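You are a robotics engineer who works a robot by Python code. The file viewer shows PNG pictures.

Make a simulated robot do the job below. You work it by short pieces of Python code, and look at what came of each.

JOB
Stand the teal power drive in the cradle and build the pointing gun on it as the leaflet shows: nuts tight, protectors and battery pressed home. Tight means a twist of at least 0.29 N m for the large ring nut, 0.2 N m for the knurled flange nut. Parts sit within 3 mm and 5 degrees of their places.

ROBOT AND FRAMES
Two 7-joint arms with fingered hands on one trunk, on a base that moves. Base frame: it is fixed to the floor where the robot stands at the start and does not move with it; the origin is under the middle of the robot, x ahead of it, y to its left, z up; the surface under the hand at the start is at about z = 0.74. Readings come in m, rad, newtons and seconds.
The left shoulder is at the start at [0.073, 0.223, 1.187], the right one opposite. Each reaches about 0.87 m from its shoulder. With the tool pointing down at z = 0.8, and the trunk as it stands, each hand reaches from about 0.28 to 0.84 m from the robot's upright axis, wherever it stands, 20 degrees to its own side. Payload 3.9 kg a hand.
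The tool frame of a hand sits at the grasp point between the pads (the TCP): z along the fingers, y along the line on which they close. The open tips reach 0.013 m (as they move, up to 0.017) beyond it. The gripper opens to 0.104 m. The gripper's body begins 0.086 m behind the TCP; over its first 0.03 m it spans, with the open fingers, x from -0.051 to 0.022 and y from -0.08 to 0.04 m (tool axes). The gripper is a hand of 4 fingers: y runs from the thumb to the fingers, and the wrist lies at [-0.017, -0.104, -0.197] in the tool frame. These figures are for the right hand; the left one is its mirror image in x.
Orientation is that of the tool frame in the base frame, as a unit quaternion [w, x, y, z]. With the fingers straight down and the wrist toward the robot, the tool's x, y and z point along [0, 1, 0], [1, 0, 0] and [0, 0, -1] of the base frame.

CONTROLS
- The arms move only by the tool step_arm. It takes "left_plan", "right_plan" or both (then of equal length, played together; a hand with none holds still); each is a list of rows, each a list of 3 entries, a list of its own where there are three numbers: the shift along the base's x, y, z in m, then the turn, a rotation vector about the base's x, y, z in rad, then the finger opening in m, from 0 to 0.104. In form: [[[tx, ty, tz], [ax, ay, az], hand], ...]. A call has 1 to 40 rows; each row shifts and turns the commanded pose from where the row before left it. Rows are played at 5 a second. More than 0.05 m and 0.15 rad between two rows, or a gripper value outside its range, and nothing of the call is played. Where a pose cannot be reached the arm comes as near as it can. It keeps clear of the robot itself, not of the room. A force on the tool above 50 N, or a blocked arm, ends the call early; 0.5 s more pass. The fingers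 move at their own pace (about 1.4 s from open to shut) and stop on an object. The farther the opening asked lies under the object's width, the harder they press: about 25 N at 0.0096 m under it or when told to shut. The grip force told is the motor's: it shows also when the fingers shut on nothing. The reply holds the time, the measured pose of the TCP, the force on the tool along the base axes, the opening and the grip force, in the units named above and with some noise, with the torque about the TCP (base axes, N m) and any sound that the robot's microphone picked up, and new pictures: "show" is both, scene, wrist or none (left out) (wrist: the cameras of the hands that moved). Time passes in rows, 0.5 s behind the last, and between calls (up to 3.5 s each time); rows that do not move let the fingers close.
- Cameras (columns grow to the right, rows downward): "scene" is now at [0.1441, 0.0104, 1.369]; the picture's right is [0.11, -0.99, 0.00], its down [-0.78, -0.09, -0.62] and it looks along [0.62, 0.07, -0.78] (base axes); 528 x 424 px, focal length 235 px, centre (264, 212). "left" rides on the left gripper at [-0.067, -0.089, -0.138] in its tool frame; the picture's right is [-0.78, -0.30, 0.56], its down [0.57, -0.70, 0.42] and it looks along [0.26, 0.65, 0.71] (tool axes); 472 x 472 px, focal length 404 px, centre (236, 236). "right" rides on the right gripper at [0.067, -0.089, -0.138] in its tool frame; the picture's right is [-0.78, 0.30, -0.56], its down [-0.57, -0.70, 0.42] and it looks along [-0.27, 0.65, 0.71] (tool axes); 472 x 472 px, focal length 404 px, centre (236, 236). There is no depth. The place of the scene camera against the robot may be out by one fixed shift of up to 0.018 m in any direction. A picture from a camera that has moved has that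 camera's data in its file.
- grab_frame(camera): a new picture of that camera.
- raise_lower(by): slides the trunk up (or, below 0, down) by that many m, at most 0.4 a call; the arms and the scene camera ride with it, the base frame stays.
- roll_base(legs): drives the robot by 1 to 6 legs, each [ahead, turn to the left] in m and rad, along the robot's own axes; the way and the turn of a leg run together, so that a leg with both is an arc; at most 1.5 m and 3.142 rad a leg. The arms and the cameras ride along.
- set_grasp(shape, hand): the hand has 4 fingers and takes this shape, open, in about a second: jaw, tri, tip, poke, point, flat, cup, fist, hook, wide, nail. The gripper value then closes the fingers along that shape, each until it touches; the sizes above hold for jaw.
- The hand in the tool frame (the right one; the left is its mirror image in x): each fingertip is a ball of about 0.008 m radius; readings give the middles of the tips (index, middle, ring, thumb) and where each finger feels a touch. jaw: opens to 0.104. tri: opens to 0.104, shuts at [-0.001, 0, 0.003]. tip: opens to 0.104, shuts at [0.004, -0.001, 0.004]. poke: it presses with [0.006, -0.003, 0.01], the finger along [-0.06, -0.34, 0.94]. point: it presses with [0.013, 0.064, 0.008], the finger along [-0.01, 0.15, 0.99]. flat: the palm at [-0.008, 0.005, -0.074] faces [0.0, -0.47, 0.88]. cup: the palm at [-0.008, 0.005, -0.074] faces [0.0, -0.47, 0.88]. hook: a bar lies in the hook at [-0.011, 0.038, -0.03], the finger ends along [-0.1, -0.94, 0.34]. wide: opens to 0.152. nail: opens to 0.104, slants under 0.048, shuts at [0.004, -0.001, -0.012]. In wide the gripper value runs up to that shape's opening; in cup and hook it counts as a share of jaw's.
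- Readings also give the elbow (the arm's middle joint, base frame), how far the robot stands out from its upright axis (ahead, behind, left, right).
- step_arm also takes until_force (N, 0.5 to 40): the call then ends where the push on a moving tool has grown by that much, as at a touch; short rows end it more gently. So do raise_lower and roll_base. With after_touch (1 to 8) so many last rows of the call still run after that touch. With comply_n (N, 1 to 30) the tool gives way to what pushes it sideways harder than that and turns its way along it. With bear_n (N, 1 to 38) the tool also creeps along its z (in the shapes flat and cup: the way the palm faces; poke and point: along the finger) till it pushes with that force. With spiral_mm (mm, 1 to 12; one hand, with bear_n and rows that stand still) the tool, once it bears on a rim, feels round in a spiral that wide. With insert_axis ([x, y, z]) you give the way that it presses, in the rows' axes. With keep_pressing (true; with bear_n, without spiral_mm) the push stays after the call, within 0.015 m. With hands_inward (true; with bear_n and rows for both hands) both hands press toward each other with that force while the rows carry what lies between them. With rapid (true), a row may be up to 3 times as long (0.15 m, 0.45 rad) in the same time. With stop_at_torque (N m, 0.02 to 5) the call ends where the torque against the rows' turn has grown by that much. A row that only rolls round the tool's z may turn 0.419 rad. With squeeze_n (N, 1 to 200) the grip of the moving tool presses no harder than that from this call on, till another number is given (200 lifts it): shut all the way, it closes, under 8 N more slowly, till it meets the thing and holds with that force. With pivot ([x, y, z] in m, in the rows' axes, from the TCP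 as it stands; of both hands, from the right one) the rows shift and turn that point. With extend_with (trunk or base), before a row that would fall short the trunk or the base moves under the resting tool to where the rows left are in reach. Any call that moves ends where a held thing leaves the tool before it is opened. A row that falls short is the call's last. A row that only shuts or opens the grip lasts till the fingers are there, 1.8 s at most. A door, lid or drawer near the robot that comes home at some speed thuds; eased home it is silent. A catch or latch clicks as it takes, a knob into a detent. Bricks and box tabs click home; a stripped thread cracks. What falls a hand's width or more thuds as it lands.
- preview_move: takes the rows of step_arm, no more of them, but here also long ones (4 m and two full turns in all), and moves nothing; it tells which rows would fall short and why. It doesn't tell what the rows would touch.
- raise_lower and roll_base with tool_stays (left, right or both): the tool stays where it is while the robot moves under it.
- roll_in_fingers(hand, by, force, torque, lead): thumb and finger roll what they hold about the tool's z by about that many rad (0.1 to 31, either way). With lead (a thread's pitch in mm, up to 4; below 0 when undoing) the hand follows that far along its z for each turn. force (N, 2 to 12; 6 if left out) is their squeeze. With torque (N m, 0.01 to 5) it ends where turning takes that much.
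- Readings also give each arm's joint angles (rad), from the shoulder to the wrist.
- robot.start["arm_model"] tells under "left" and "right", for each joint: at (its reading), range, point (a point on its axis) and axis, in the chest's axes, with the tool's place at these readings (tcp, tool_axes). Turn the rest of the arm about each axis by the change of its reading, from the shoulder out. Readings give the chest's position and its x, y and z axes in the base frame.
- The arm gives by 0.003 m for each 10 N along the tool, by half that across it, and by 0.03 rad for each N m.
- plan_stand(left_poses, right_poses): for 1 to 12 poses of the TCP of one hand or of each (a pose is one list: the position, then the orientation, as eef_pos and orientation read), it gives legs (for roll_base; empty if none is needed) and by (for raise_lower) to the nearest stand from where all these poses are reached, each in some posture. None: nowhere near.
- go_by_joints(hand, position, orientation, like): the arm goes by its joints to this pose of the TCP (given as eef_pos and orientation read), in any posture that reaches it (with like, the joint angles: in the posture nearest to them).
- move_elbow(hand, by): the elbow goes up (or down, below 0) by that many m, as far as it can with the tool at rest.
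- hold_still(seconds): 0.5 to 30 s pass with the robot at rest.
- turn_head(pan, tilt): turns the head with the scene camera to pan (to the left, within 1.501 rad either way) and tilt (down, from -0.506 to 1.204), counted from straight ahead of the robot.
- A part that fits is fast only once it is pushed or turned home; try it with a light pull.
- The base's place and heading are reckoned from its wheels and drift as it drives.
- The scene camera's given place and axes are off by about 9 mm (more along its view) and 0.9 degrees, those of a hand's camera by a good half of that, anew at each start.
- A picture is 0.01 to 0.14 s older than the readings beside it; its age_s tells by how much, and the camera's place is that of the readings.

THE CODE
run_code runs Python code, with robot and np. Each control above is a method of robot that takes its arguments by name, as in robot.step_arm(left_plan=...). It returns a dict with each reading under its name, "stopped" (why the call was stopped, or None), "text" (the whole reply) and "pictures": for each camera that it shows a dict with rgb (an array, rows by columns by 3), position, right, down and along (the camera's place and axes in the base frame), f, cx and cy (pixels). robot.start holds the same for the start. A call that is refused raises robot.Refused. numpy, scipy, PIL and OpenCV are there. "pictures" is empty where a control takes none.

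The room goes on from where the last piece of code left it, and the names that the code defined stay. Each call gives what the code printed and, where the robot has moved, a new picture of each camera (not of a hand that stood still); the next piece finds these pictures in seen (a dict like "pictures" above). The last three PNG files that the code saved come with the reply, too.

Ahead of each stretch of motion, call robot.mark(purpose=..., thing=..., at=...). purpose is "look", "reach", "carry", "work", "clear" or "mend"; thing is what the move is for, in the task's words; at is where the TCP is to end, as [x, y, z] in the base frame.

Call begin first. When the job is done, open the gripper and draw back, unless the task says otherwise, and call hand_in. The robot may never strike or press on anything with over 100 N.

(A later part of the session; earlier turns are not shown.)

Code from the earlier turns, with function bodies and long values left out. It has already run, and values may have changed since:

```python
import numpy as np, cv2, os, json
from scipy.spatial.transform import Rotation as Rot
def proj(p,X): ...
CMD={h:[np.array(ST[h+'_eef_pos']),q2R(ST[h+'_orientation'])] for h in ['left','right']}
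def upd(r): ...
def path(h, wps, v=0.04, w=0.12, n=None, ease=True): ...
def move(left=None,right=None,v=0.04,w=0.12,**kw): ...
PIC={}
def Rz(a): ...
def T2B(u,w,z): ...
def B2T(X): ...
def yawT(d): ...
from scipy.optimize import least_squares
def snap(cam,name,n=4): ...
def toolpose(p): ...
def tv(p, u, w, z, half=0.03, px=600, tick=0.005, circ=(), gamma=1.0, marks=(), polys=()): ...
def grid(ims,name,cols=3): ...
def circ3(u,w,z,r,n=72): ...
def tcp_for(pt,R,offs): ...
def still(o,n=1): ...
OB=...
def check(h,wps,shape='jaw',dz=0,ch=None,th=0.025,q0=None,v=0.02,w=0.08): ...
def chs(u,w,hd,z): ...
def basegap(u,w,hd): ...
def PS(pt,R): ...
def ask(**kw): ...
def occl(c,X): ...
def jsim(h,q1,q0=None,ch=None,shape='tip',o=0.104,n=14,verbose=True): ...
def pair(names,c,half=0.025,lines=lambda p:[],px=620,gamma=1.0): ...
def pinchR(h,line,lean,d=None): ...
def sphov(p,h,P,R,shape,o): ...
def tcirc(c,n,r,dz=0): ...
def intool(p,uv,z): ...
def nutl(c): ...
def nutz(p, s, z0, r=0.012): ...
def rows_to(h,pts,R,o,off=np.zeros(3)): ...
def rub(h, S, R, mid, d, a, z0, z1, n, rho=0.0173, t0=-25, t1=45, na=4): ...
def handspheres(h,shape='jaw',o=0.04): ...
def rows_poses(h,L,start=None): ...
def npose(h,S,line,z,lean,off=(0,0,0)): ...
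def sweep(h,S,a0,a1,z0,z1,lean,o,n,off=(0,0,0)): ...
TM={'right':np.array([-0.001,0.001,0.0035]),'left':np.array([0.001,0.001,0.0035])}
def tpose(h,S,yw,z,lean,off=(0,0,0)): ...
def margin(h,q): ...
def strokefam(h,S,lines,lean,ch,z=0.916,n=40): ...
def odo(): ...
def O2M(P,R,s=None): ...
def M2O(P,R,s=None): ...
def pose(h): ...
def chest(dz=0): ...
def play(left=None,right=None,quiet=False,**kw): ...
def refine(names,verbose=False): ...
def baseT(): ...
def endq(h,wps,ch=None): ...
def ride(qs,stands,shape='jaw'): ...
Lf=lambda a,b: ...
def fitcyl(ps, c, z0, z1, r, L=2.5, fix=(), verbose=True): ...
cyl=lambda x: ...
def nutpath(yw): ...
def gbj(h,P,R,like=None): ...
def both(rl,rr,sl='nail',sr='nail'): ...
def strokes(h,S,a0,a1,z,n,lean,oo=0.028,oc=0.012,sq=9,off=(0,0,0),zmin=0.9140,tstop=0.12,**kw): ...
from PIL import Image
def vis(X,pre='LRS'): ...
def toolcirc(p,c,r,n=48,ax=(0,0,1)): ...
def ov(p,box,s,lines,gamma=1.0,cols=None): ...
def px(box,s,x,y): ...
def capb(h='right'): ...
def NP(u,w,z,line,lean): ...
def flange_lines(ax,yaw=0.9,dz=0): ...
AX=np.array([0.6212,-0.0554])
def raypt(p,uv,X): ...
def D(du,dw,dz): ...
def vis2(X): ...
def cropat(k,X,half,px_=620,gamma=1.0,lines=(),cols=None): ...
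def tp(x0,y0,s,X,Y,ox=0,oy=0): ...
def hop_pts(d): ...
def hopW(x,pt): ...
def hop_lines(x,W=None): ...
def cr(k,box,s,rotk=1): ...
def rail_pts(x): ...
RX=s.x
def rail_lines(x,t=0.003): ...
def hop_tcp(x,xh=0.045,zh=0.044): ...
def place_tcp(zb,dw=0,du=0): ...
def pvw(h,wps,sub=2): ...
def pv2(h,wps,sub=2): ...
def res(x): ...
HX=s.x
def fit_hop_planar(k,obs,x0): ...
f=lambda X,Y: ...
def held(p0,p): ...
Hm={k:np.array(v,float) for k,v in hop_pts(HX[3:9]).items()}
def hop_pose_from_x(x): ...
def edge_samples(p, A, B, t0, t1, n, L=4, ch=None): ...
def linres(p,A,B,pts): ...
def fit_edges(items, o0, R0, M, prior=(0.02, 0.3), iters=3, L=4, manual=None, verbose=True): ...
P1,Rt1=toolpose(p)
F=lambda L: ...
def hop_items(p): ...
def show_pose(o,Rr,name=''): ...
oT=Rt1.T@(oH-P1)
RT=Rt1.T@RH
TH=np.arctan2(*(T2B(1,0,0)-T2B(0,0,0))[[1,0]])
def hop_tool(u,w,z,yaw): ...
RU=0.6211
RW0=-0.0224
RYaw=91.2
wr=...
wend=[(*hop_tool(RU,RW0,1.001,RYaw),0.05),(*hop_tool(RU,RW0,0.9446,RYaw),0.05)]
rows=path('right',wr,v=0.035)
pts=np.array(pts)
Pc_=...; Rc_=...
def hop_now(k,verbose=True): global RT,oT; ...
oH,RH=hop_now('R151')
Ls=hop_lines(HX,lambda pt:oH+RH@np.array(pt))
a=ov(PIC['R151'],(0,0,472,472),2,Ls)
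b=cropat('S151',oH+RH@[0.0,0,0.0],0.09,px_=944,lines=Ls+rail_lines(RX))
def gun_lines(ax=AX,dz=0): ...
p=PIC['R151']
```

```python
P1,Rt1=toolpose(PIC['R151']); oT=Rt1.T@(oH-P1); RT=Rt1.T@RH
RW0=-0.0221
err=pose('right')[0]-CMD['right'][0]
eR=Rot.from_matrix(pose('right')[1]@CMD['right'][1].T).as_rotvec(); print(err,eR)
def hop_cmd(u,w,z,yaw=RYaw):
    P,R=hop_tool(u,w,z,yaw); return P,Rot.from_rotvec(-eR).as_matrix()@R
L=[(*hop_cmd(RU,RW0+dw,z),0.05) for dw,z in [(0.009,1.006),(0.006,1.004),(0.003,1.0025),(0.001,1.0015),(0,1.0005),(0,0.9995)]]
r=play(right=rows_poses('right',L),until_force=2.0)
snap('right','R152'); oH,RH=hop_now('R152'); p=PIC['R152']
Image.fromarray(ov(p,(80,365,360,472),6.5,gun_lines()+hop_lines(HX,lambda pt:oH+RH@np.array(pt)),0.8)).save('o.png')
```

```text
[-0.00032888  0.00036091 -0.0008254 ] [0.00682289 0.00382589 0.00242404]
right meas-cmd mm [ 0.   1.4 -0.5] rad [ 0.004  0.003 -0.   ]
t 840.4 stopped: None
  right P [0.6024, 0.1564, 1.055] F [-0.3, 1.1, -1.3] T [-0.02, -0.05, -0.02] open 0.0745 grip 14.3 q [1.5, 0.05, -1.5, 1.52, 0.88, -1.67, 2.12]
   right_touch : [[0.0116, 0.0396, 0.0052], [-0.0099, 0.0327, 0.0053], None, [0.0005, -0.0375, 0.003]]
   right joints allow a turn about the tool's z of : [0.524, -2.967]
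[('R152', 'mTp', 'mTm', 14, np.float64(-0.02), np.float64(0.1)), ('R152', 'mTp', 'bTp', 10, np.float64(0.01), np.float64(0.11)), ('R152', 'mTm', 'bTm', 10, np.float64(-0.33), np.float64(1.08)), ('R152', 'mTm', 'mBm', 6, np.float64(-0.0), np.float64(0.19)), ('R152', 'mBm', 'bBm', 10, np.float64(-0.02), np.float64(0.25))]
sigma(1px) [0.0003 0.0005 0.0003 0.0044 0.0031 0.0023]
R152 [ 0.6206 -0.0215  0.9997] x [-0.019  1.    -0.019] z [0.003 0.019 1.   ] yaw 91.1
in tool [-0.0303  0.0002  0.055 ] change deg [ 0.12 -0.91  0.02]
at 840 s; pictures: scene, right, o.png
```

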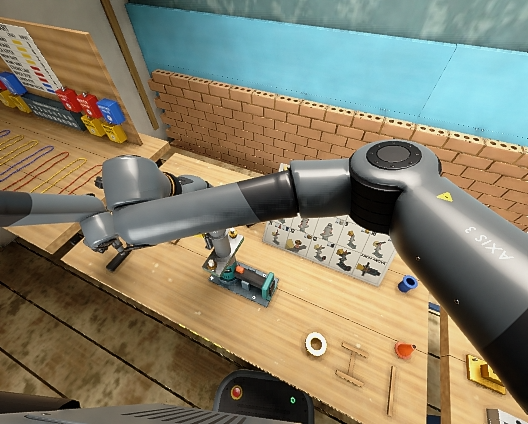

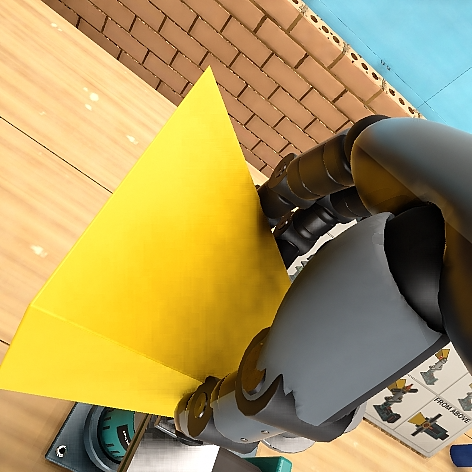

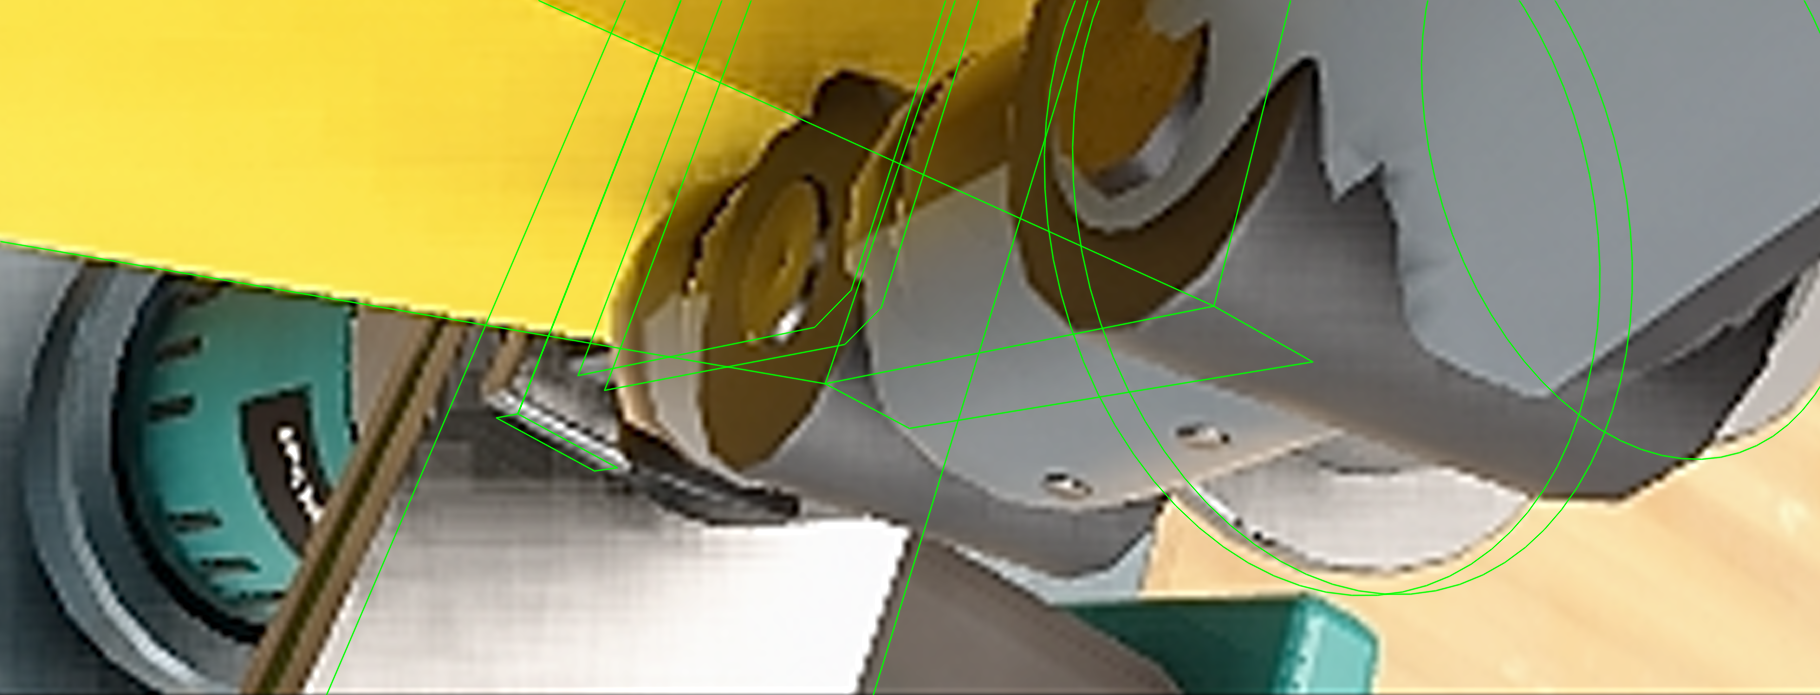

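```python
def fit_gun(p,box,s,feats,free_z=False):
    def res(x):
        L=gun_lines(AX+x[:2],x[2]); out=[]
        for idx,pts in feats:
            uv=np.array([np.ravel(proj(p,X)) for X in L[idx]])
            for q in pts:
                q=np.array(px(box,s,*q)); a=uv[:-1]; d=uv[1:]-a
                t=np.clip(((q-a)*d).sum(1)/(d*d).sum(1),0,1); e=q-(a+t[:,None]*d); i=np.argmin((e*e).sum(1))
                out.append((d[i,0]*e[i,1]-d[i,1]*e[i,0])/np.linalg.norm(d[i]))
        return np.r_[out,x[2]/(0.002 if free_z else 0.0003)]
    s_=least_squares(res,np.zeros(3),x_scale=0.001); print(np.round(s_.x*1000,2),np.round(s_.fun,1)); return s_.x
fe=[(0,[(305,692),(400,465),(910,535),(858,692)]),(2,[(1370,574),(1530,497),(1200,522),(1450,558)]),(3,[(1715,443),(1818,380)]),(7,[(560,428),(620,460)])]
fit_gun(p,(80,365,360,472),6.5,fe); fit_gun(p,(80,365,360,472),6.5,fe,True)
fe1=[(0,[(187,563),(272,380),(765,425),(716,563)]),(2,[(1210,515),(1380,420),(1030,455),(1300,490)]),(3,[(1520,405),(1660,300),(1688,170)]),(7,[(440,345),(490,372)])]
fit_gun(PIC['R151'],(110,385,390,472),6.5,fe1); fit_gun(PIC['R151'],(110,385,390,472),6.5,fe1,True)
```

```text
[0.39 1.39 0.21] [ 1.2  1.6 -0.2 -0.7 -1.1  1.4 -0.2  0.2  0.4  1.9 -0.4 -0.4  0.7]
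[-0.22  2.9   2.87] [ 0.2  0.7 -0.1 -0.5 -1.   0.7  0.4 -0.1  0.6  0.7 -0.3 -0.4  1.4]
[-0.36  0.73  0.28] [ 2.   1.1 -0.4 -1.2 -0.5  1.8  0.8  0.4 -0.1  1.   1.5 -0.7 -0.8  0.9]
[-0.98  2.41  2.78] [ 0.9  0.  -0.1 -0.9 -0.4  1.4  1.   0.3  0.3  0.   0.3 -0.8 -0.9  1.4]
at 840 s; pictures: none, as the robot has not moved
```

```python
P1,Rt1=toolpose(PIC['R152']); oT=Rt1.T@(oH-P1); RT=Rt1.T@RH
err=P1-CMD['right'][0]; eR=Rot.from_matrix(Rt1@CMD['right'][1].T).as_rotvec(); print(err,eR)
def hop_cmd(u,w,z,yaw=RYaw,k=0.6):
    P,R=hop_tool(u,w,z,yaw); return P-k*err,Rot.from_rotvec(-eR).as_matrix()@R
robot.mark(purpose='work',thing='yellow hopper',at=hop_tool(RU,RW0,0.9446,RYaw)[0].tolist())
RU=0.6213; RW0=-0.0208
L=[(*hop_cmd(RU,RW0,z),0.05) for z in [0.999,0.998,0.9965,0.995,0.9935,0.992,0.990,0.988,0.985]]
r=play(right=rows_poses('right',L),until_force=1.8)
snap('right','R153'); oH,RH=hop_now('R153'); p=PIC['R153']
Image.fromarray(ov(p,(80,365,360,472),6.5,gun_lines(AX+[0.0004,0.0014])+hop_lines(HX,lambda pt:oH+RH@np.array(pt)),0.8)).save('o.png')
```

```text
[-0.00065341  0.00150348 -0.00019732] [0.00351724 0.0036458  0.00040571]
right meas-cmd mm [0.4 1.1 2.1] rad [ 0.001 -0.001  0.002]
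t 842.7 stopped: None
  right P [0.6031, 0.1565, 1.0434] F [-0.3, -0.1, 0.5] T [-0.06, -0.02, -0.08] open 0.0742 grip 13.7 q [1.48, 0.05, -1.54, 1.52, 0.86, -1.63, 2.15]
   right_touch : [[0.0119, 0.0389, 0.0053], [-0.0105, 0.0329, 0.0051], None, [0.0017, -0.0374, 0.0042]]
   right joints allow a turn about the tool's z of : [0.524, -1.571]
[('R153', 'mTp', 'mTm', 14, np.float64(-0.33), np.float64(1.21)), ('R153', 'mTp', 'bTp', 10, np.float64(-0.16), np.float64(1.49)), ('R153', 'mTm', 'bTm', 10, np.float64(0.27), np.float64(1.31)), ('R153', 'mTm', 'mBm', 4, np.float64(0.0), np.float64(0.65)), ('R153', 'mBm', 'bBm', 10, np.float64(0.04), np.float64(0.63))]
sigma(1px) [0.0006 0.0012 0.0007 0.011  0.0061 0.0046]
R153 [ 0.6215 -0.0152  0.9846] x [-0.045  0.998  0.031] z [ 0.016 -0.03   0.999] yaw 92.6
in tool [-0.025  -0.0003  0.0572] change deg [ 1.14  1.92 -1.27]
at 843 s; pictures: scene, right, o.png
```

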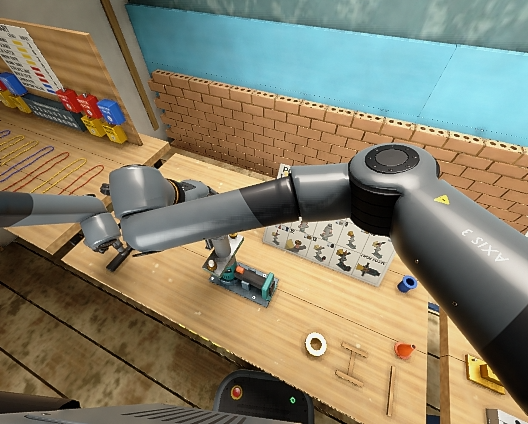

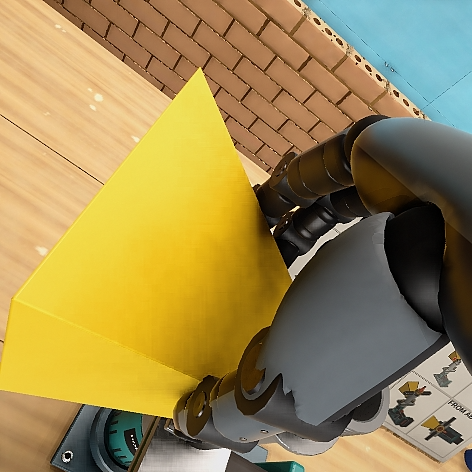

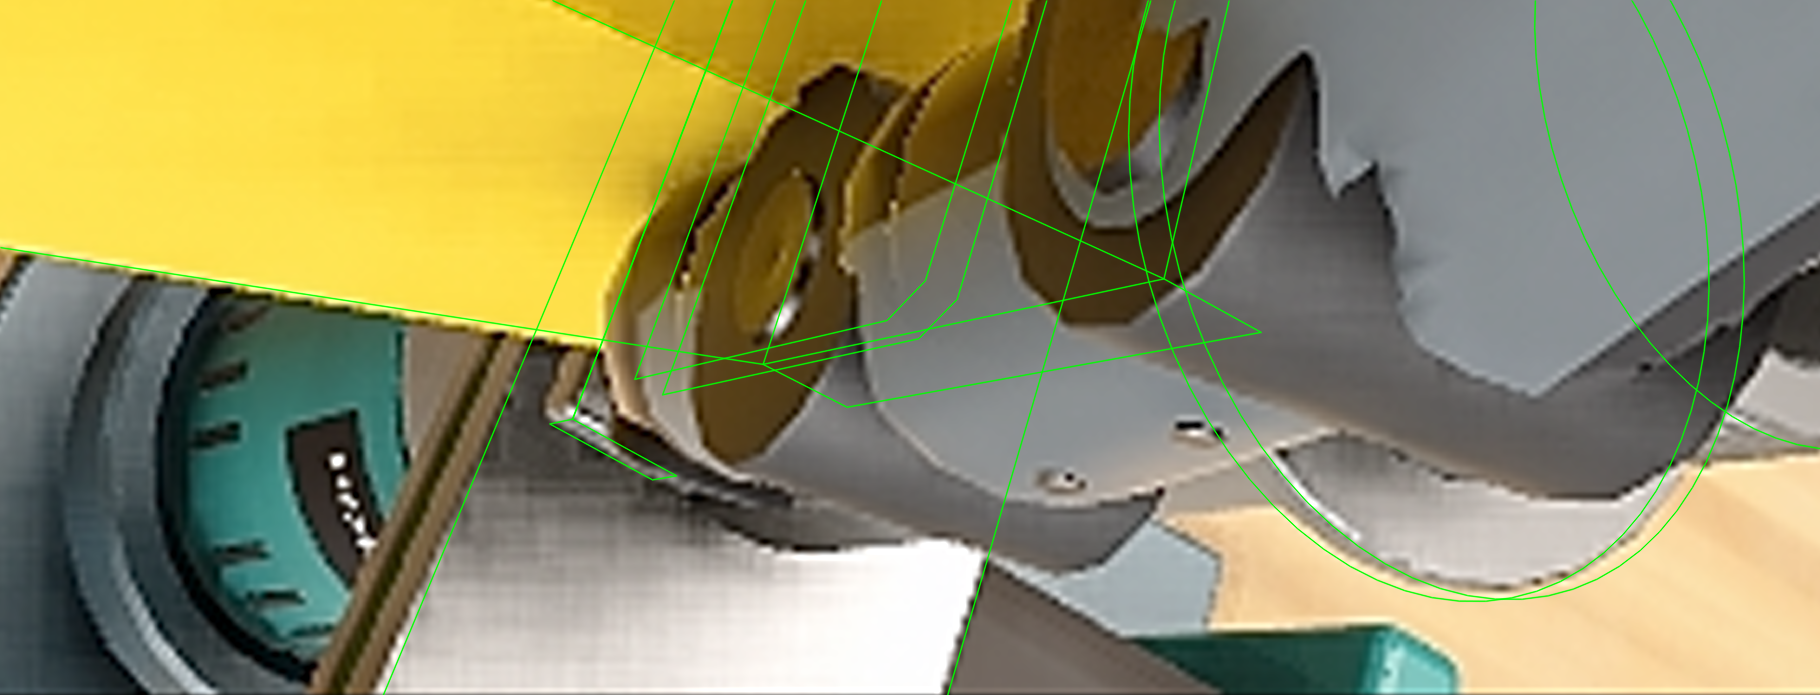

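```python
p=PIC['R153']; P1,Rt1=toolpose(p)
Image.fromarray(ov(p,(0,0,472,472),2.5,[],1.3)).save('o0.png')
man=[(p,'mTp','mTm',np.array([(201,67),(13,298)])),(p,'mTp','bTp',np.array([(201,67),(289,278)])),(p,'mTm','bTm',np.array([(13,298),(197,379)])),(p,'mTm','mBm',np.array([(0,368)])),(p,'mBm','bBm',np.array([(0,389),(172,417.5)]))]
oH,RH=fit_edges(hop_items(p),P1+Rt1@oT,Rt1@RT,Hm,manual=man,iters=4); show_pose(oH,RH); print(np.round(Rt1.T@(oH-P1),4))
Image.fromarray(ov(p,(0,0,472,472),2.5,gun_lines(AX+[0.0004,0.0014])+hop_lines(HX,lambda pt:oH+RH@np.array(pt)),1.3)).save('o.png')
```

```text
[('R153', 'mTp', 'mTm', 14, np.float64(-0.07), np.float64(0.16)), ('R153', 'mTp', 'bTp', 10, np.float64(-0.12), np.float64(0.64)), ('R153', 'mTm', 'bTm', 10, np.float64(-0.53), np.float64(1.17)), ('R153', 'mTm', 'mBm', 5, np.float64(0.12), np.float64(0.17)), ('R153', 'mBm', 'bBm', 10, np.float64(0.0), np.float64(0.22))]
sigma(1px) [0.0003 0.0006 0.0005 0.0061 0.004  0.0026]
 [ 0.6219 -0.023   0.9886] x [-0.013  0.998 -0.058] z [-0.006  0.058  0.998] yaw 90.7
[-0.0327 -0.      0.0529]
at 843 s; pictures: o0.png, o.png
```

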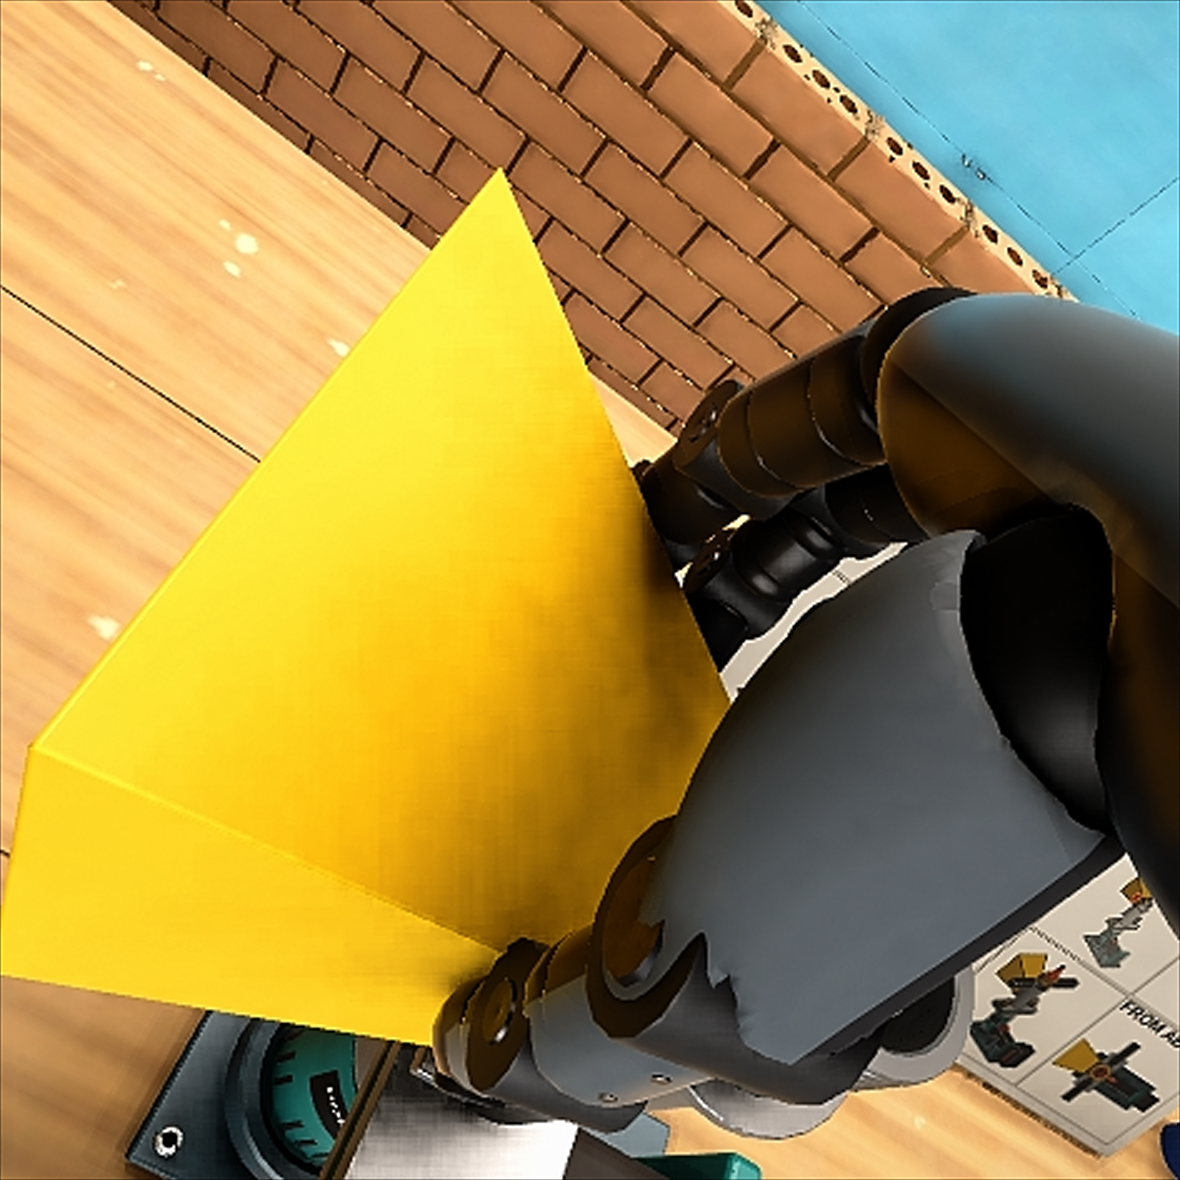

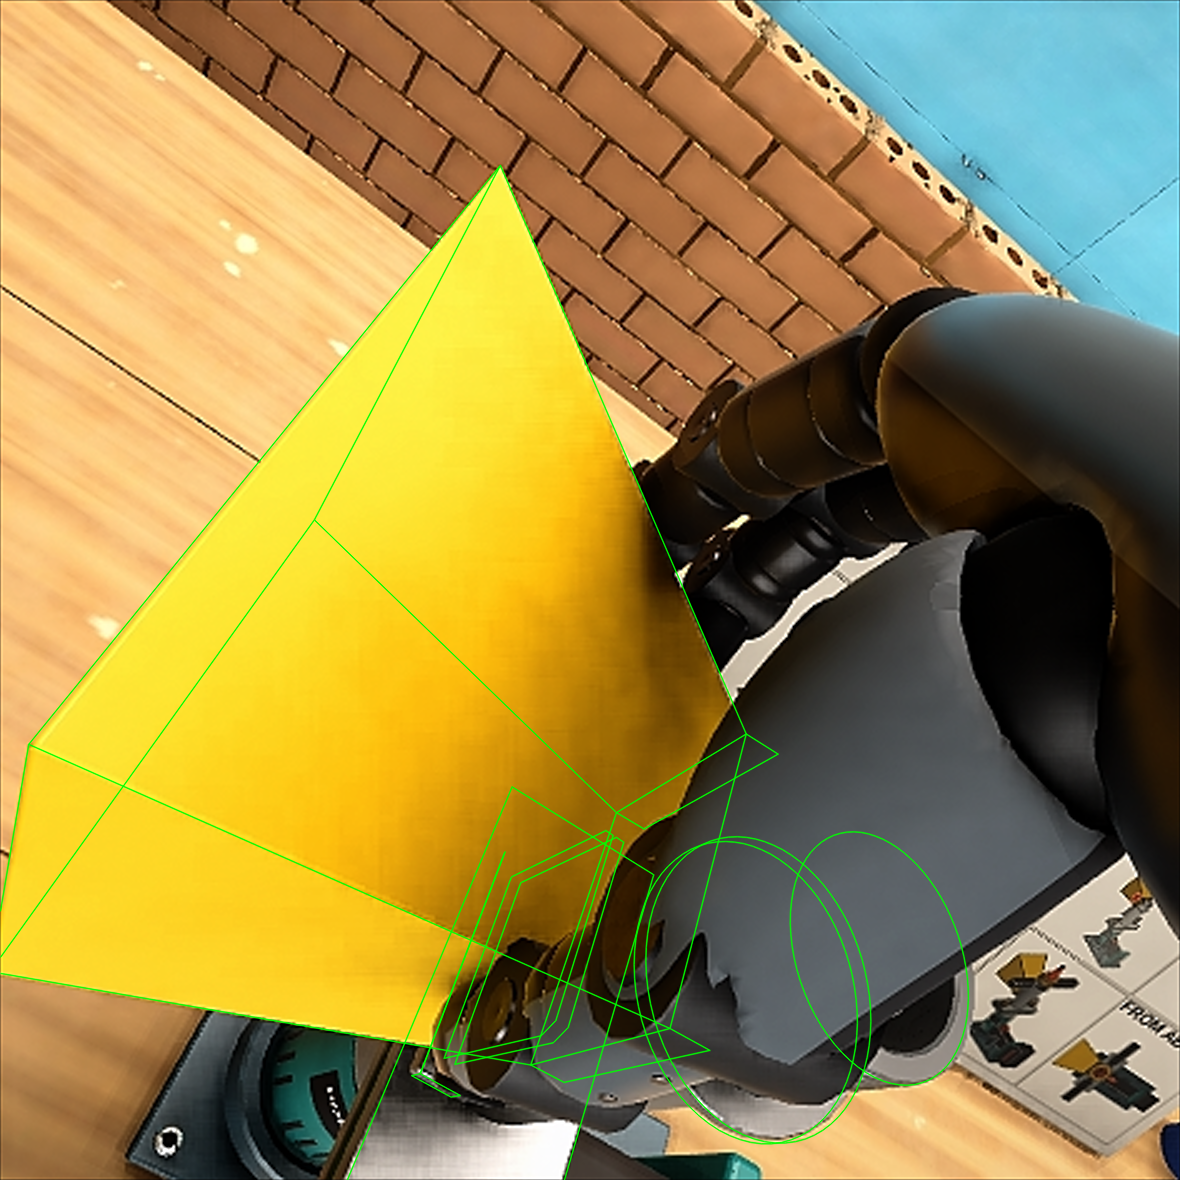

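```python
r=robot.hold_still(seconds=1.0); upd(r)
def FT(r,h='right'):
    F=np.array(r.get(h+'_mean force',r[h+'_contact_force'])); T=np.array(r[h+'_wrist_torque'])
    Rm_=Rz(-TH); return np.round(Rm_@F,2),np.round(Rm_@T,3)
print(r['text'][:100]); print([ (k,v) for k,v in r.items() if 'right' in k and ('force' in k or 'torque' in k or 'touch' in k)]); print(FT(r))
snap('right','R154'); p=PIC['R154']; P1,Rt1=toolpose(p)
oH,RH=fit_edges(hop_items(p),oH,RH,Hm,iters=3); show_pose(oH,RH); print(np.round(Rt1.T@(oH-P1),4))
```

```text
clock: 843.7
left_eef_pos: [0.4276, 0.4389, 0.8028]
left_orientation: [0.002, -0.124, 0.992, -0.001]
[('right_contact_force', [0.5, -1.7, -0.4]), ('right_mean force', [0.16, -0.37, -0.57]), ('right_wrist_torque', [-0.05, -0.07, -0.08]), ('right_gripper_force', 13.2), ('right_touch', [[0.0115, 0.0391, 0.0044], [-0.0107, 0.0329, 0.0044], None, [0.0009, -0.0381, 0.003]])]
(array([ 0.07, -0.4 , -0.57]), array([-0.065, -0.056, -0.08 ]))
[('R154', 'mTp', 'mTm', 14, np.float64(-0.07), np.float64(0.17)), ('R154', 'mTp', 'bTp', 10, np.float64(-0.12), np.float64(0.63)), ('R154', 'mTm', 'bTm', 10, np.float64(-0.52), np.float64(1.17)), ('R154', 'mTm', 'mBm', 5, np.float64(0.1), np.float64(0.08)), ('R154', 'mBm', 'bBm', 10, np.float64(0.0), np.float64(0.22))]
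sigma(1px) [0.0003 0.0006 0.0005 0.0056 0.0037 0.0025]
 [ 0.6219 -0.0241  0.9885] x [-0.012  0.998 -0.059] z [-0.     0.059  0.998] yaw 90.7
[-0.0327 -0.0005  0.0525]
at 844 s; pictures: scene, right
```

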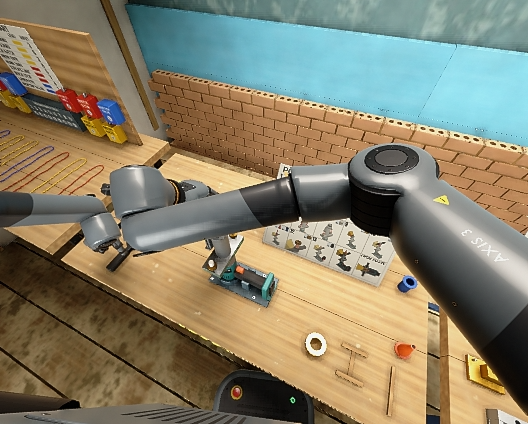

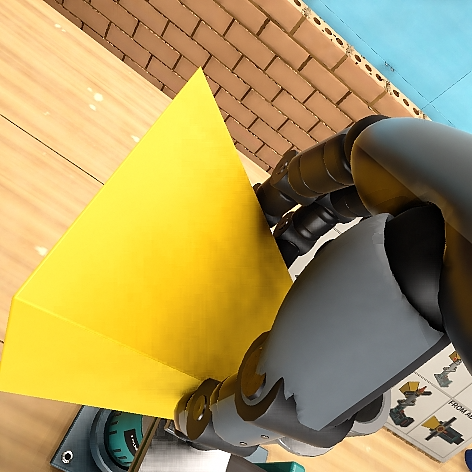

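```python
oT=Rt1.T@(oH-P1); RT=Rt1.T@RH
def rot_about(h,piv,rv,n=3,o=0.05,dz=0,sh=(0,0)):
    P,R=CMD[h]; rv=Rz(TH)@np.array(rv); L=[]
    for i in range(1,n+1):
        Q=Rot.from_rotvec(rv*i/n).as_matrix()
        L.append((piv+Q@(P-piv)+D(sh[0],sh[1],dz)*i/n,Q@R,o))
    return L
L=rot_about('right',oH+RH@[-0.002,0,0.004],(np.radians(2.8),0,np.radians(-0.8)),4)
r=play(right=rows_poses('right',L)+still(0.05,3)); print(FT(r))
snap('right','R155'); p=PIC['R155']; P1,Rt1=toolpose(p)
oH,RH=fit_edges(hop_items(p),P1+Rt1@oT,Rt1@RT,Hm,iters=4,L=7); show_pose(oH,RH); print(np.round(Rt1.T@(oH-P1),4))
```

```text
right meas-cmd mm [-0.3  0.7  2.6] rad [0.002 0.005 0.002]
t 845.6 stopped: None
  right P [0.6034, 0.1538, 1.0454] F [1.5, -0.9, -0.6] T [-0.02, -0.1, 0.0] open 0.0689 grip 13.9 q [1.46, 0.08, -1.54, 1.57, 0.83, -1.62, 2.19]
   left_mean force : [0.04, -0.06, 0.07]
   right_mean force : [1.22, 0.37, -0.73]
   right_touch : [[0.0126, 0.039, 0.0036], [-0.01, 0.0334, 0.0036], None, [0.0011, -0.0374, 0.0026]]
   right joints allow a turn about the tool's z of : [0.698, -1.571]
(array([ 1.27,  0.07, -0.73]), array([-0.043, -0.092,  0.   ]))
[('R155', 'mTp', 'mTm', 14, np.float64(-0.05), np.float64(0.12)), ('R155', 'mTp', 'bTp', 10, np.float64(0.01), np.float64(0.22)), ('R155', 'mTm', 'bTm', 10, np.float64(-0.46), np.float64(1.23)), ('R155', 'mTm', 'mBm', 6, np.float64(0.06), np.float64(0.17)), ('R155', 'mBm', 'bBm', 10, np.float64(0.0), np.float64(0.23))]
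sigma(1px) [0.0003 0.0005 0.0004 0.0045 0.0032 0.0024]
 [ 0.6218 -0.023   0.9885] x [-0.012  1.     0.003] z [ 0.007 -0.003  1.   ] yaw 90.7
[-0.0323  0.0002  0.053 ]
at 846 s; pictures: scene
```

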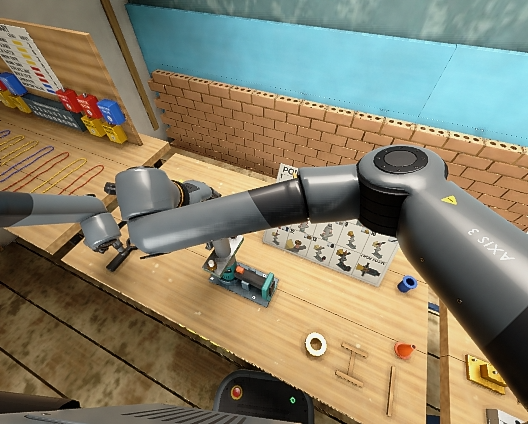

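```python
oT=Rt1.T@(oH-P1); RT=Rt1.T@RH
P,R=CMD['right']
L=[(P+D(0.0008,0,-z),R,0.05) for z in [0.001,0.004,0.008,0.012,0.016,0.020,0.024]]
r=play(right=rows_poses('right',L)+still(0.05,3),until_force=3.5); print(FT(r))
snap('right','R156'); p=PIC['R156']; P1,Rt1=toolpose(p)
oH,RH=fit_edges(hop_items(p),P1+Rt1@oT,Rt1@RT,Hm,iters=4,L=7); show_pose(oH,RH); print(np.round(Rt1.T@(oH-P1),4))
```

```text
right meas-cmd mm [-0.5 -0.5 -0.4] rad [0.002 0.005 0.   ]
t 848.1 stopped: None
  right P [0.6039, 0.1528, 1.0184] F [1.8, 0.5, 1.0] T [-0.02, -0.14, -0.04] open 0.0689 grip 14.1 q [1.43, 0.06, -1.58, 1.53, 0.79, -1.59, 2.2]
   left_mean force : [0.12, 0.4, -0.24]
   right_mean force : [1.52, 0.51, 0.96]
   right_touch : [[0.0117, 0.0401, 0.0042], [-0.0108, 0.0331, 0.004], None, [0.0006, -0.0371, 0.0035]]
   right joints allow a turn about the tool's z of : [0.698, -1.745]
(array([1.6 , 0.14, 0.96]), array([-0.052, -0.131, -0.04 ]))
[('R156', 'mTp', 'mTm', 14, np.float64(-0.08), np.float64(0.14)), ('R156', 'mTp', 'bTp', 10, np.float64(0.01), np.float64(0.16)), ('R156', 'mTm', 'bTm', 10, np.float64(-0.57), np.float64(1.16)), ('R156', 'mTm', 'mBm', 4, np.float64(0.17), np.float64(0.02)), ('R156', 'mBm', 'bBm', 10, np.float64(0.01), np.float64(0.22))]
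sigma(1px) [0.0004 0.0007 0.0005 0.0073 0.0042 0.0026]
 [ 0.6213 -0.024   0.9643] x [-0.003  1.    -0.018] z [0.004 0.018 1.   ] yaw 90.2
[-0.0329  0.0002  0.0523]
at 848 s; pictures: scene, right
```

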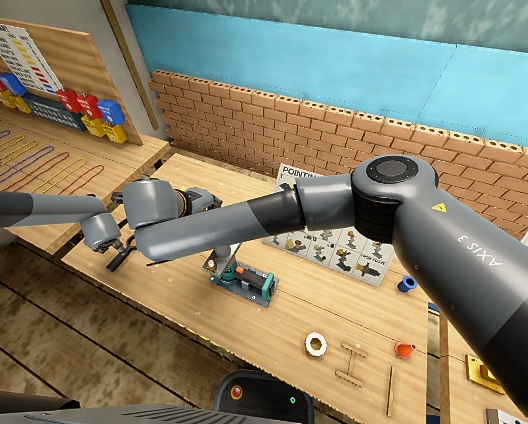

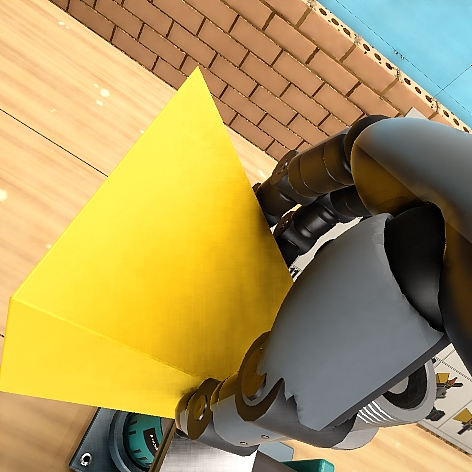

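```python
oT=Rt1.T@(oH-P1); RT=Rt1.T@RH
P,R=CMD['right']; Q=Rot.from_rotvec(Rz(TH)@np.array([np.radians(0.7),0,0])).as_matrix()
L=[(P+D(0.0012,-0.0002,-z),Q@R,0.05) for z in [0.002,0.006,0.010,0.014,0.017,0.019,0.021,0.023,0.025,0.027]]
r=play(right=rows_poses('right',L),until_force=4.0); print(FT(r))
snap('right','R157'); p=PIC['R157']; P1,Rt1=toolpose(p)
oH,RH=fit_edges(hop_items(p),P1+Rt1@oT,Rt1@RT,Hm,iters=4,L=7); show_pose(oH,RH); print(np.round(Rt1.T@(oH-P1),4))
Image.fromarray(ov(p,(0,0,472,472),2.5,gun_lines(AX)+hop_lines(HX,lambda pt:oH+RH@np.array(pt)),1.0)).save('o.png')
```

```text
right meas-cmd mm [-0.   0.5  5.8] rad [ 0.002 -0.002 -0.001]
t 850.4 stopped: stopped in row 9 (right hand): the force on the tool changed by as much as was asked; the commanded pose now lies on the row's line, as far along as the tool got
  right P [0.6056, 0.1539, 0.9976] F [1.0, -0.6, 0.1] T [-0.04, -0.01, -0.05] open 0.0688 grip 14.1 q [1.42, 0.05, -1.62, 1.51, 0.77, -1.55, 2.23]
   right_touch : [[0.0128, 0.039, 0.0044], [-0.0099, 0.0328, 0.004], None, [0.0009, -0.0379, 0.0032]]
   right joints allow a turn about the tool's z of : [0.698, -2.967]
   stopped in row 9 (right hand) : the force on the tool changed by as much as was asked; the commanded pose now lies on the row's line, as far along as the tool got
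(array([ 0.83, -0.82,  0.1 ]), array([-0.041, -0.   , -0.05 ]))
[('R157', 'mTp', 'mTm', 14, np.float64(-0.04), np.float64(0.14)), ('R157', 'mTp', 'bTp', 10, np.float64(0.02), np.float64(0.31)), ('R157', 'mTm', 'bTm', 10, np.float64(-0.34), np.float64(0.9)), ('R157', 'mTm', 'mBm', 4, np.float64(0.06), np.float64(0.1)), ('R157', 'mBm', 'bBm', 10, np.float64(0.01), np.float64(0.2))]
sigma(1px) [0.0004 0.0007 0.0005 0.0072 0.0037 0.0025]
 [ 0.6224 -0.0237  0.9431] x [ 0.001  1.    -0.015] z [0.    0.015 1.   ] yaw 90.0
[-0.0335 -0.0004  0.0518]
at 850 s; pictures: scene, right, o.png
```

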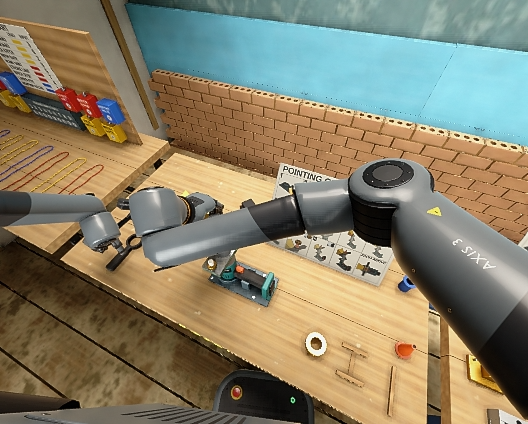

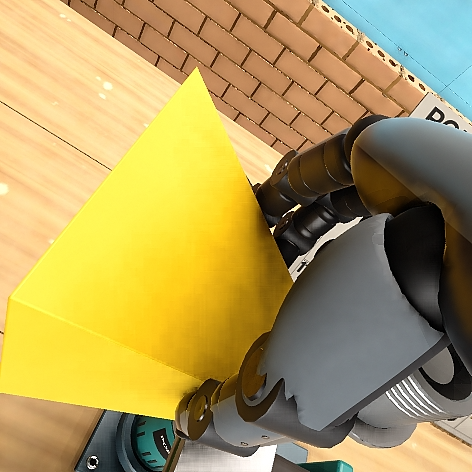

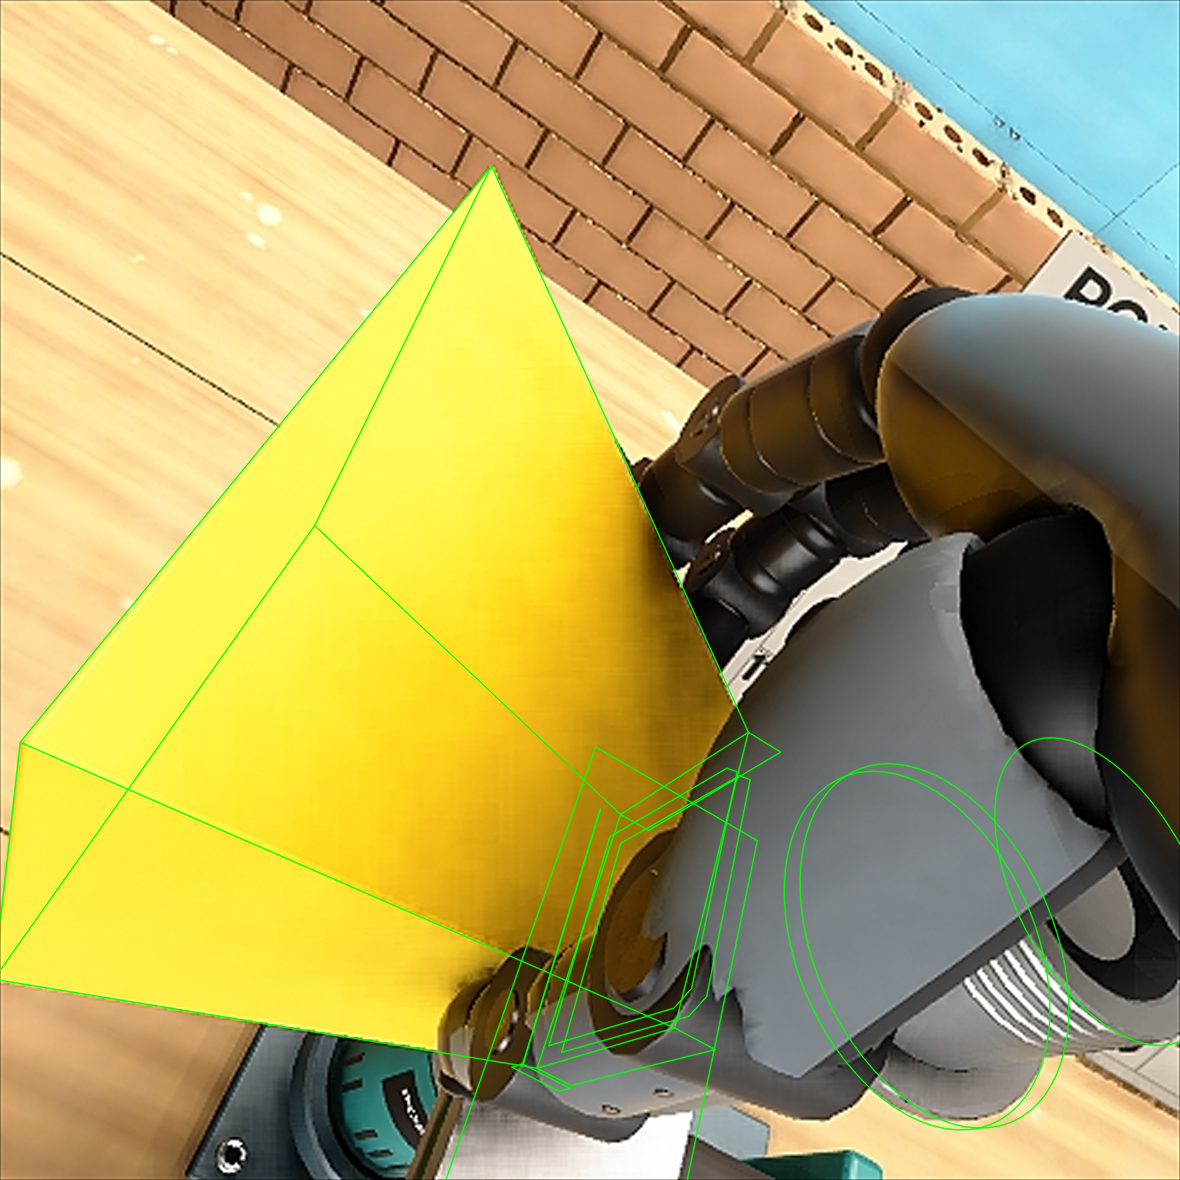

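```python
SL=np.array([0.8175,-0.5945]); NZ=np.array([0.6235,-0.606])
print(vis2(T2B(*SL,0.78))[:10]); print(vis2(T2B(*NZ,0.77))[:10]); print(vis2(T2B(0.538,-0.378,0.76))[:12])
LS=[circ3(*SL,0.791,0.021),circ3(*SL,0.791,0.012),circ3(*SL,0.741,0.0165)]
LN=[circ3(*NZ,0.741,0.02),circ3(*NZ,0.745,0.02),circ3(*NZ,0.812,0.005)]
grid([cropat(k,T2B(*SL,0.77),0.04,lines=LS) for k in ('R93','R134','R103')]+[cropat(k,T2B(*NZ,0.775),0.05,lines=LN) for k in ('R133','R134','S133')],'o.png')
```

```text
[('R98', 4.99, -155, 76), ('R122', 4.9, -157, 75), ('R123', 4.9, -152, 75), ('R121', 3.79, -158, 79), ('R74', 2.04, 157, 24), ('R75', 2.04, 157, 24), ('R76', 1.87, 158, 30), ('R73', 1.82, 157, 31), ('R93', 1.63, -137, 68), ('R105', 1.3, 179, 51)]
[('R63', 2.42, -153, 38), ('R62', 2.41, -153, 38), ('R64', 2.19, -154, 43), ('R61', 2.17, -154, 43), ('R135', 1.47, 164, 5), ('R134', 1.46, 164, 6), ('R133', 1.41, 164, 12), ('R92', 0.96, -151, 56), ('R2', 0.79, 155, 46), ('R0', 0.69, 123, 41)]
[('R43', 1.7, -109, 32), ('R44', 1.7, -109, 32), ('R45', 1.55, -109, 38), ('R63', 1.36, -99, 23), ('R62', 1.35, -100, 23), ('R33', 1.32, -106, 49), ('R64', 1.29, -100, 27), ('R61', 1.28, -100, 27), ('R68', 1.16, -114, 14), ('R69', 1.16, -113, 14), ('R67', 1.13, -114, 17), ('R70', 1.12, -114, 18)]
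at 850 s; pictures: o.png
```

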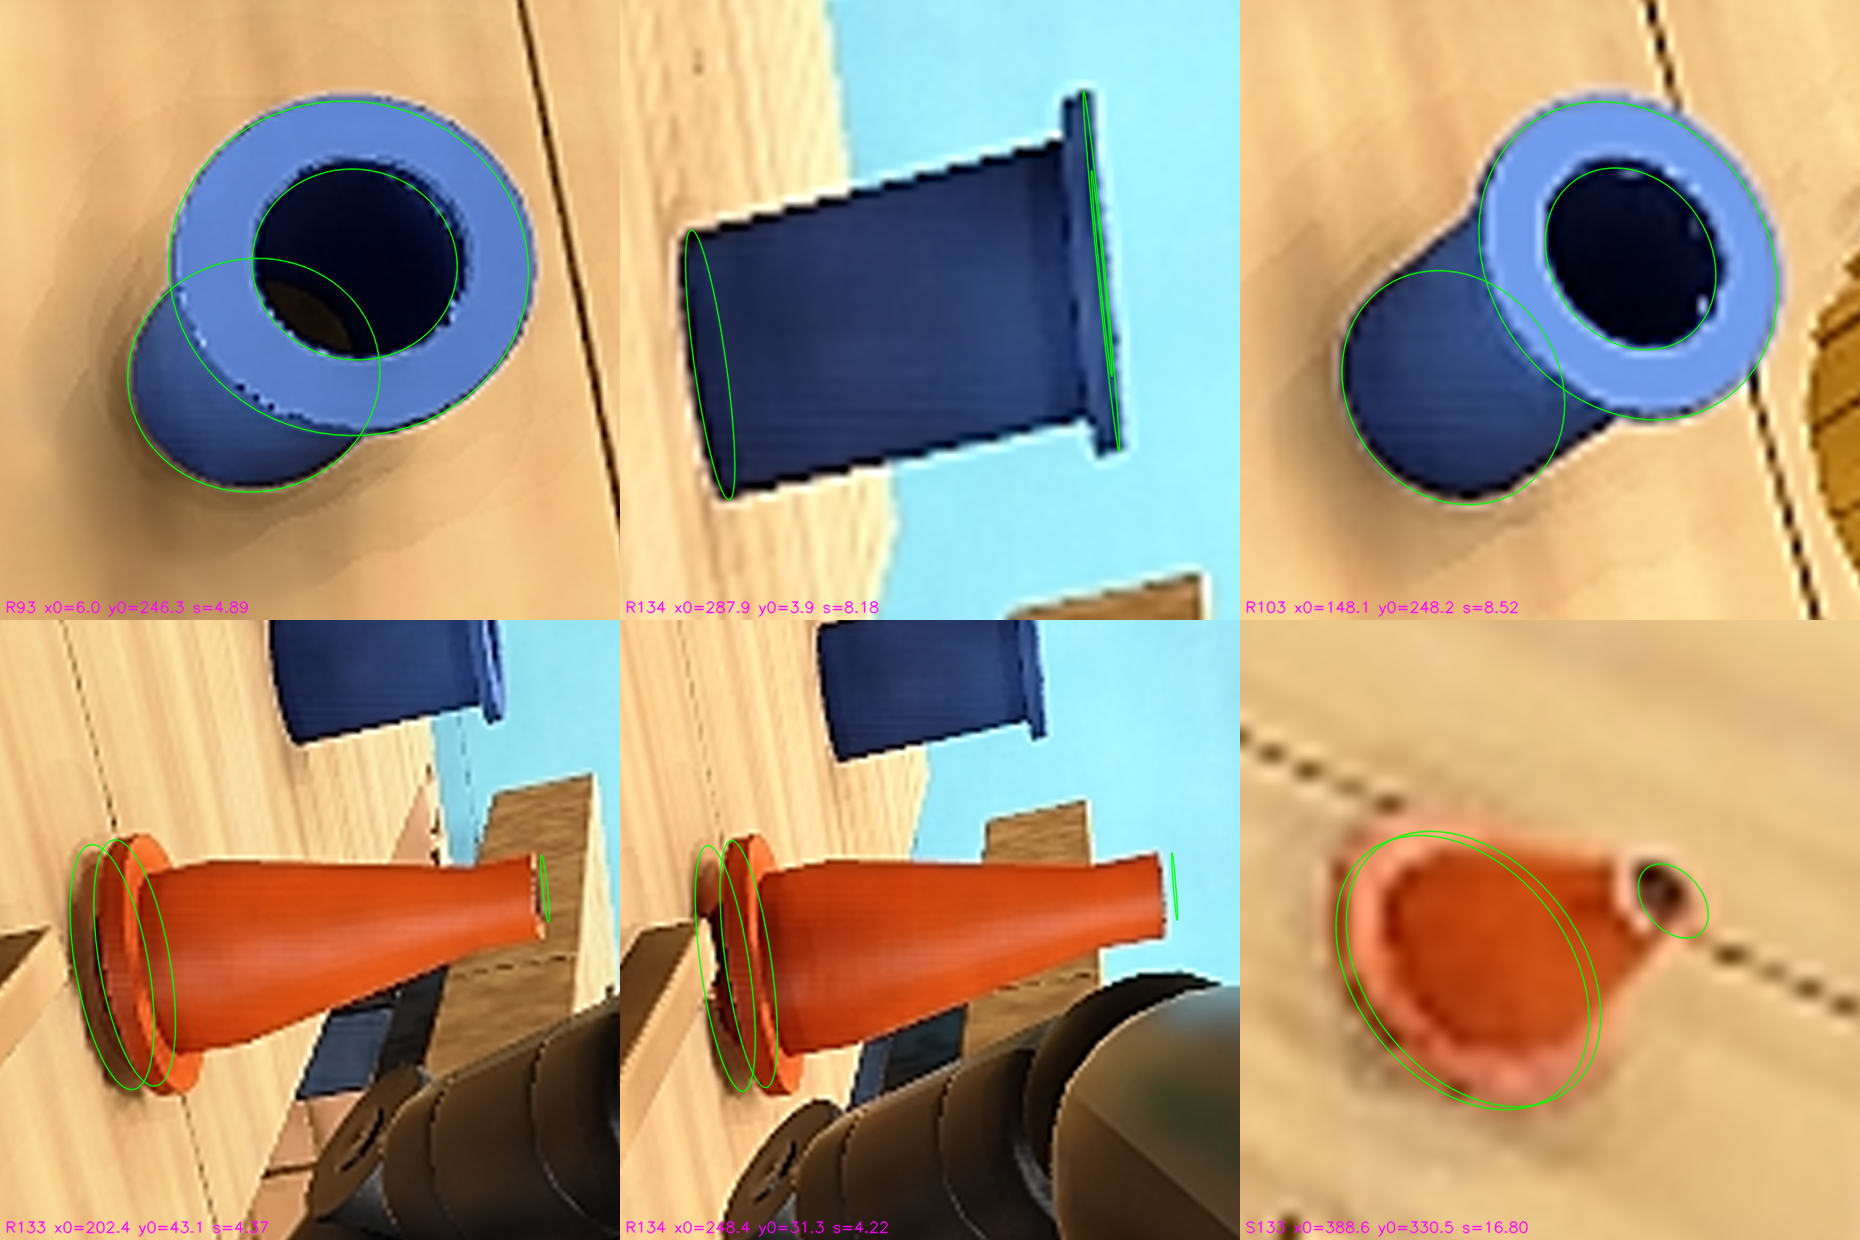

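```python
P,R=CMD['right']
SL=np.array([0.8178,-0.5946]); SLY=40
Ps=tcp_for((SL[0],SL[1],0.7885),yawT(SLY),TM['right']); print(B2T(Ps))
wr=[(P+D(0,0,0.04),R,0.104),(P+D(0,-0.003,0.095),R,0.10),(T2B(0.63,-0.16,1.115),yawT(28),0.09),(T2B(0.73,-0.45,1.0),yawT(SLY),0.08),(Ps+D(-0.012,-0.01,0.10),yawT(SLY),0.07),(Ps+D(0,0,0.05),yawT(SLY),0.07)]
check('right',wr+[(Ps,yawT(SLY),0.062)],'tri')
print(pv2('right',wr+[(Ps,yawT(SLY),0.062)],3))
p=PIC['L145']
ims=[tv(p,0.56,0.324,z,half=0.07,px=620,tick=0.01,gamma=0.6,circ=[(0.583,0.324,0.0225),(0.583,0.324,0.0285)]) for z in (0.7455,0.760,0.765)]
grid(ims,'handle.png')
```

```text
[ 0.81639117 -0.59447674  0.792     ]
right ik 0.0002 q [-0.11, 0.41, 0.16, 1.55, 0.82, -0.98, -0.7] clear {}
odo [-0.00077327 -0.00267241 -0.00305811]
every row is in reach
right fingertips at the last pose, as now bent (base frame): [[0.951, -0.34, 0.789], [0.964, -0.359, 0.789], [0.982, -0.372, 0.792], [0.909, -0.418, 0.791]]
at 850 s; pictures: scene, handle.png
```

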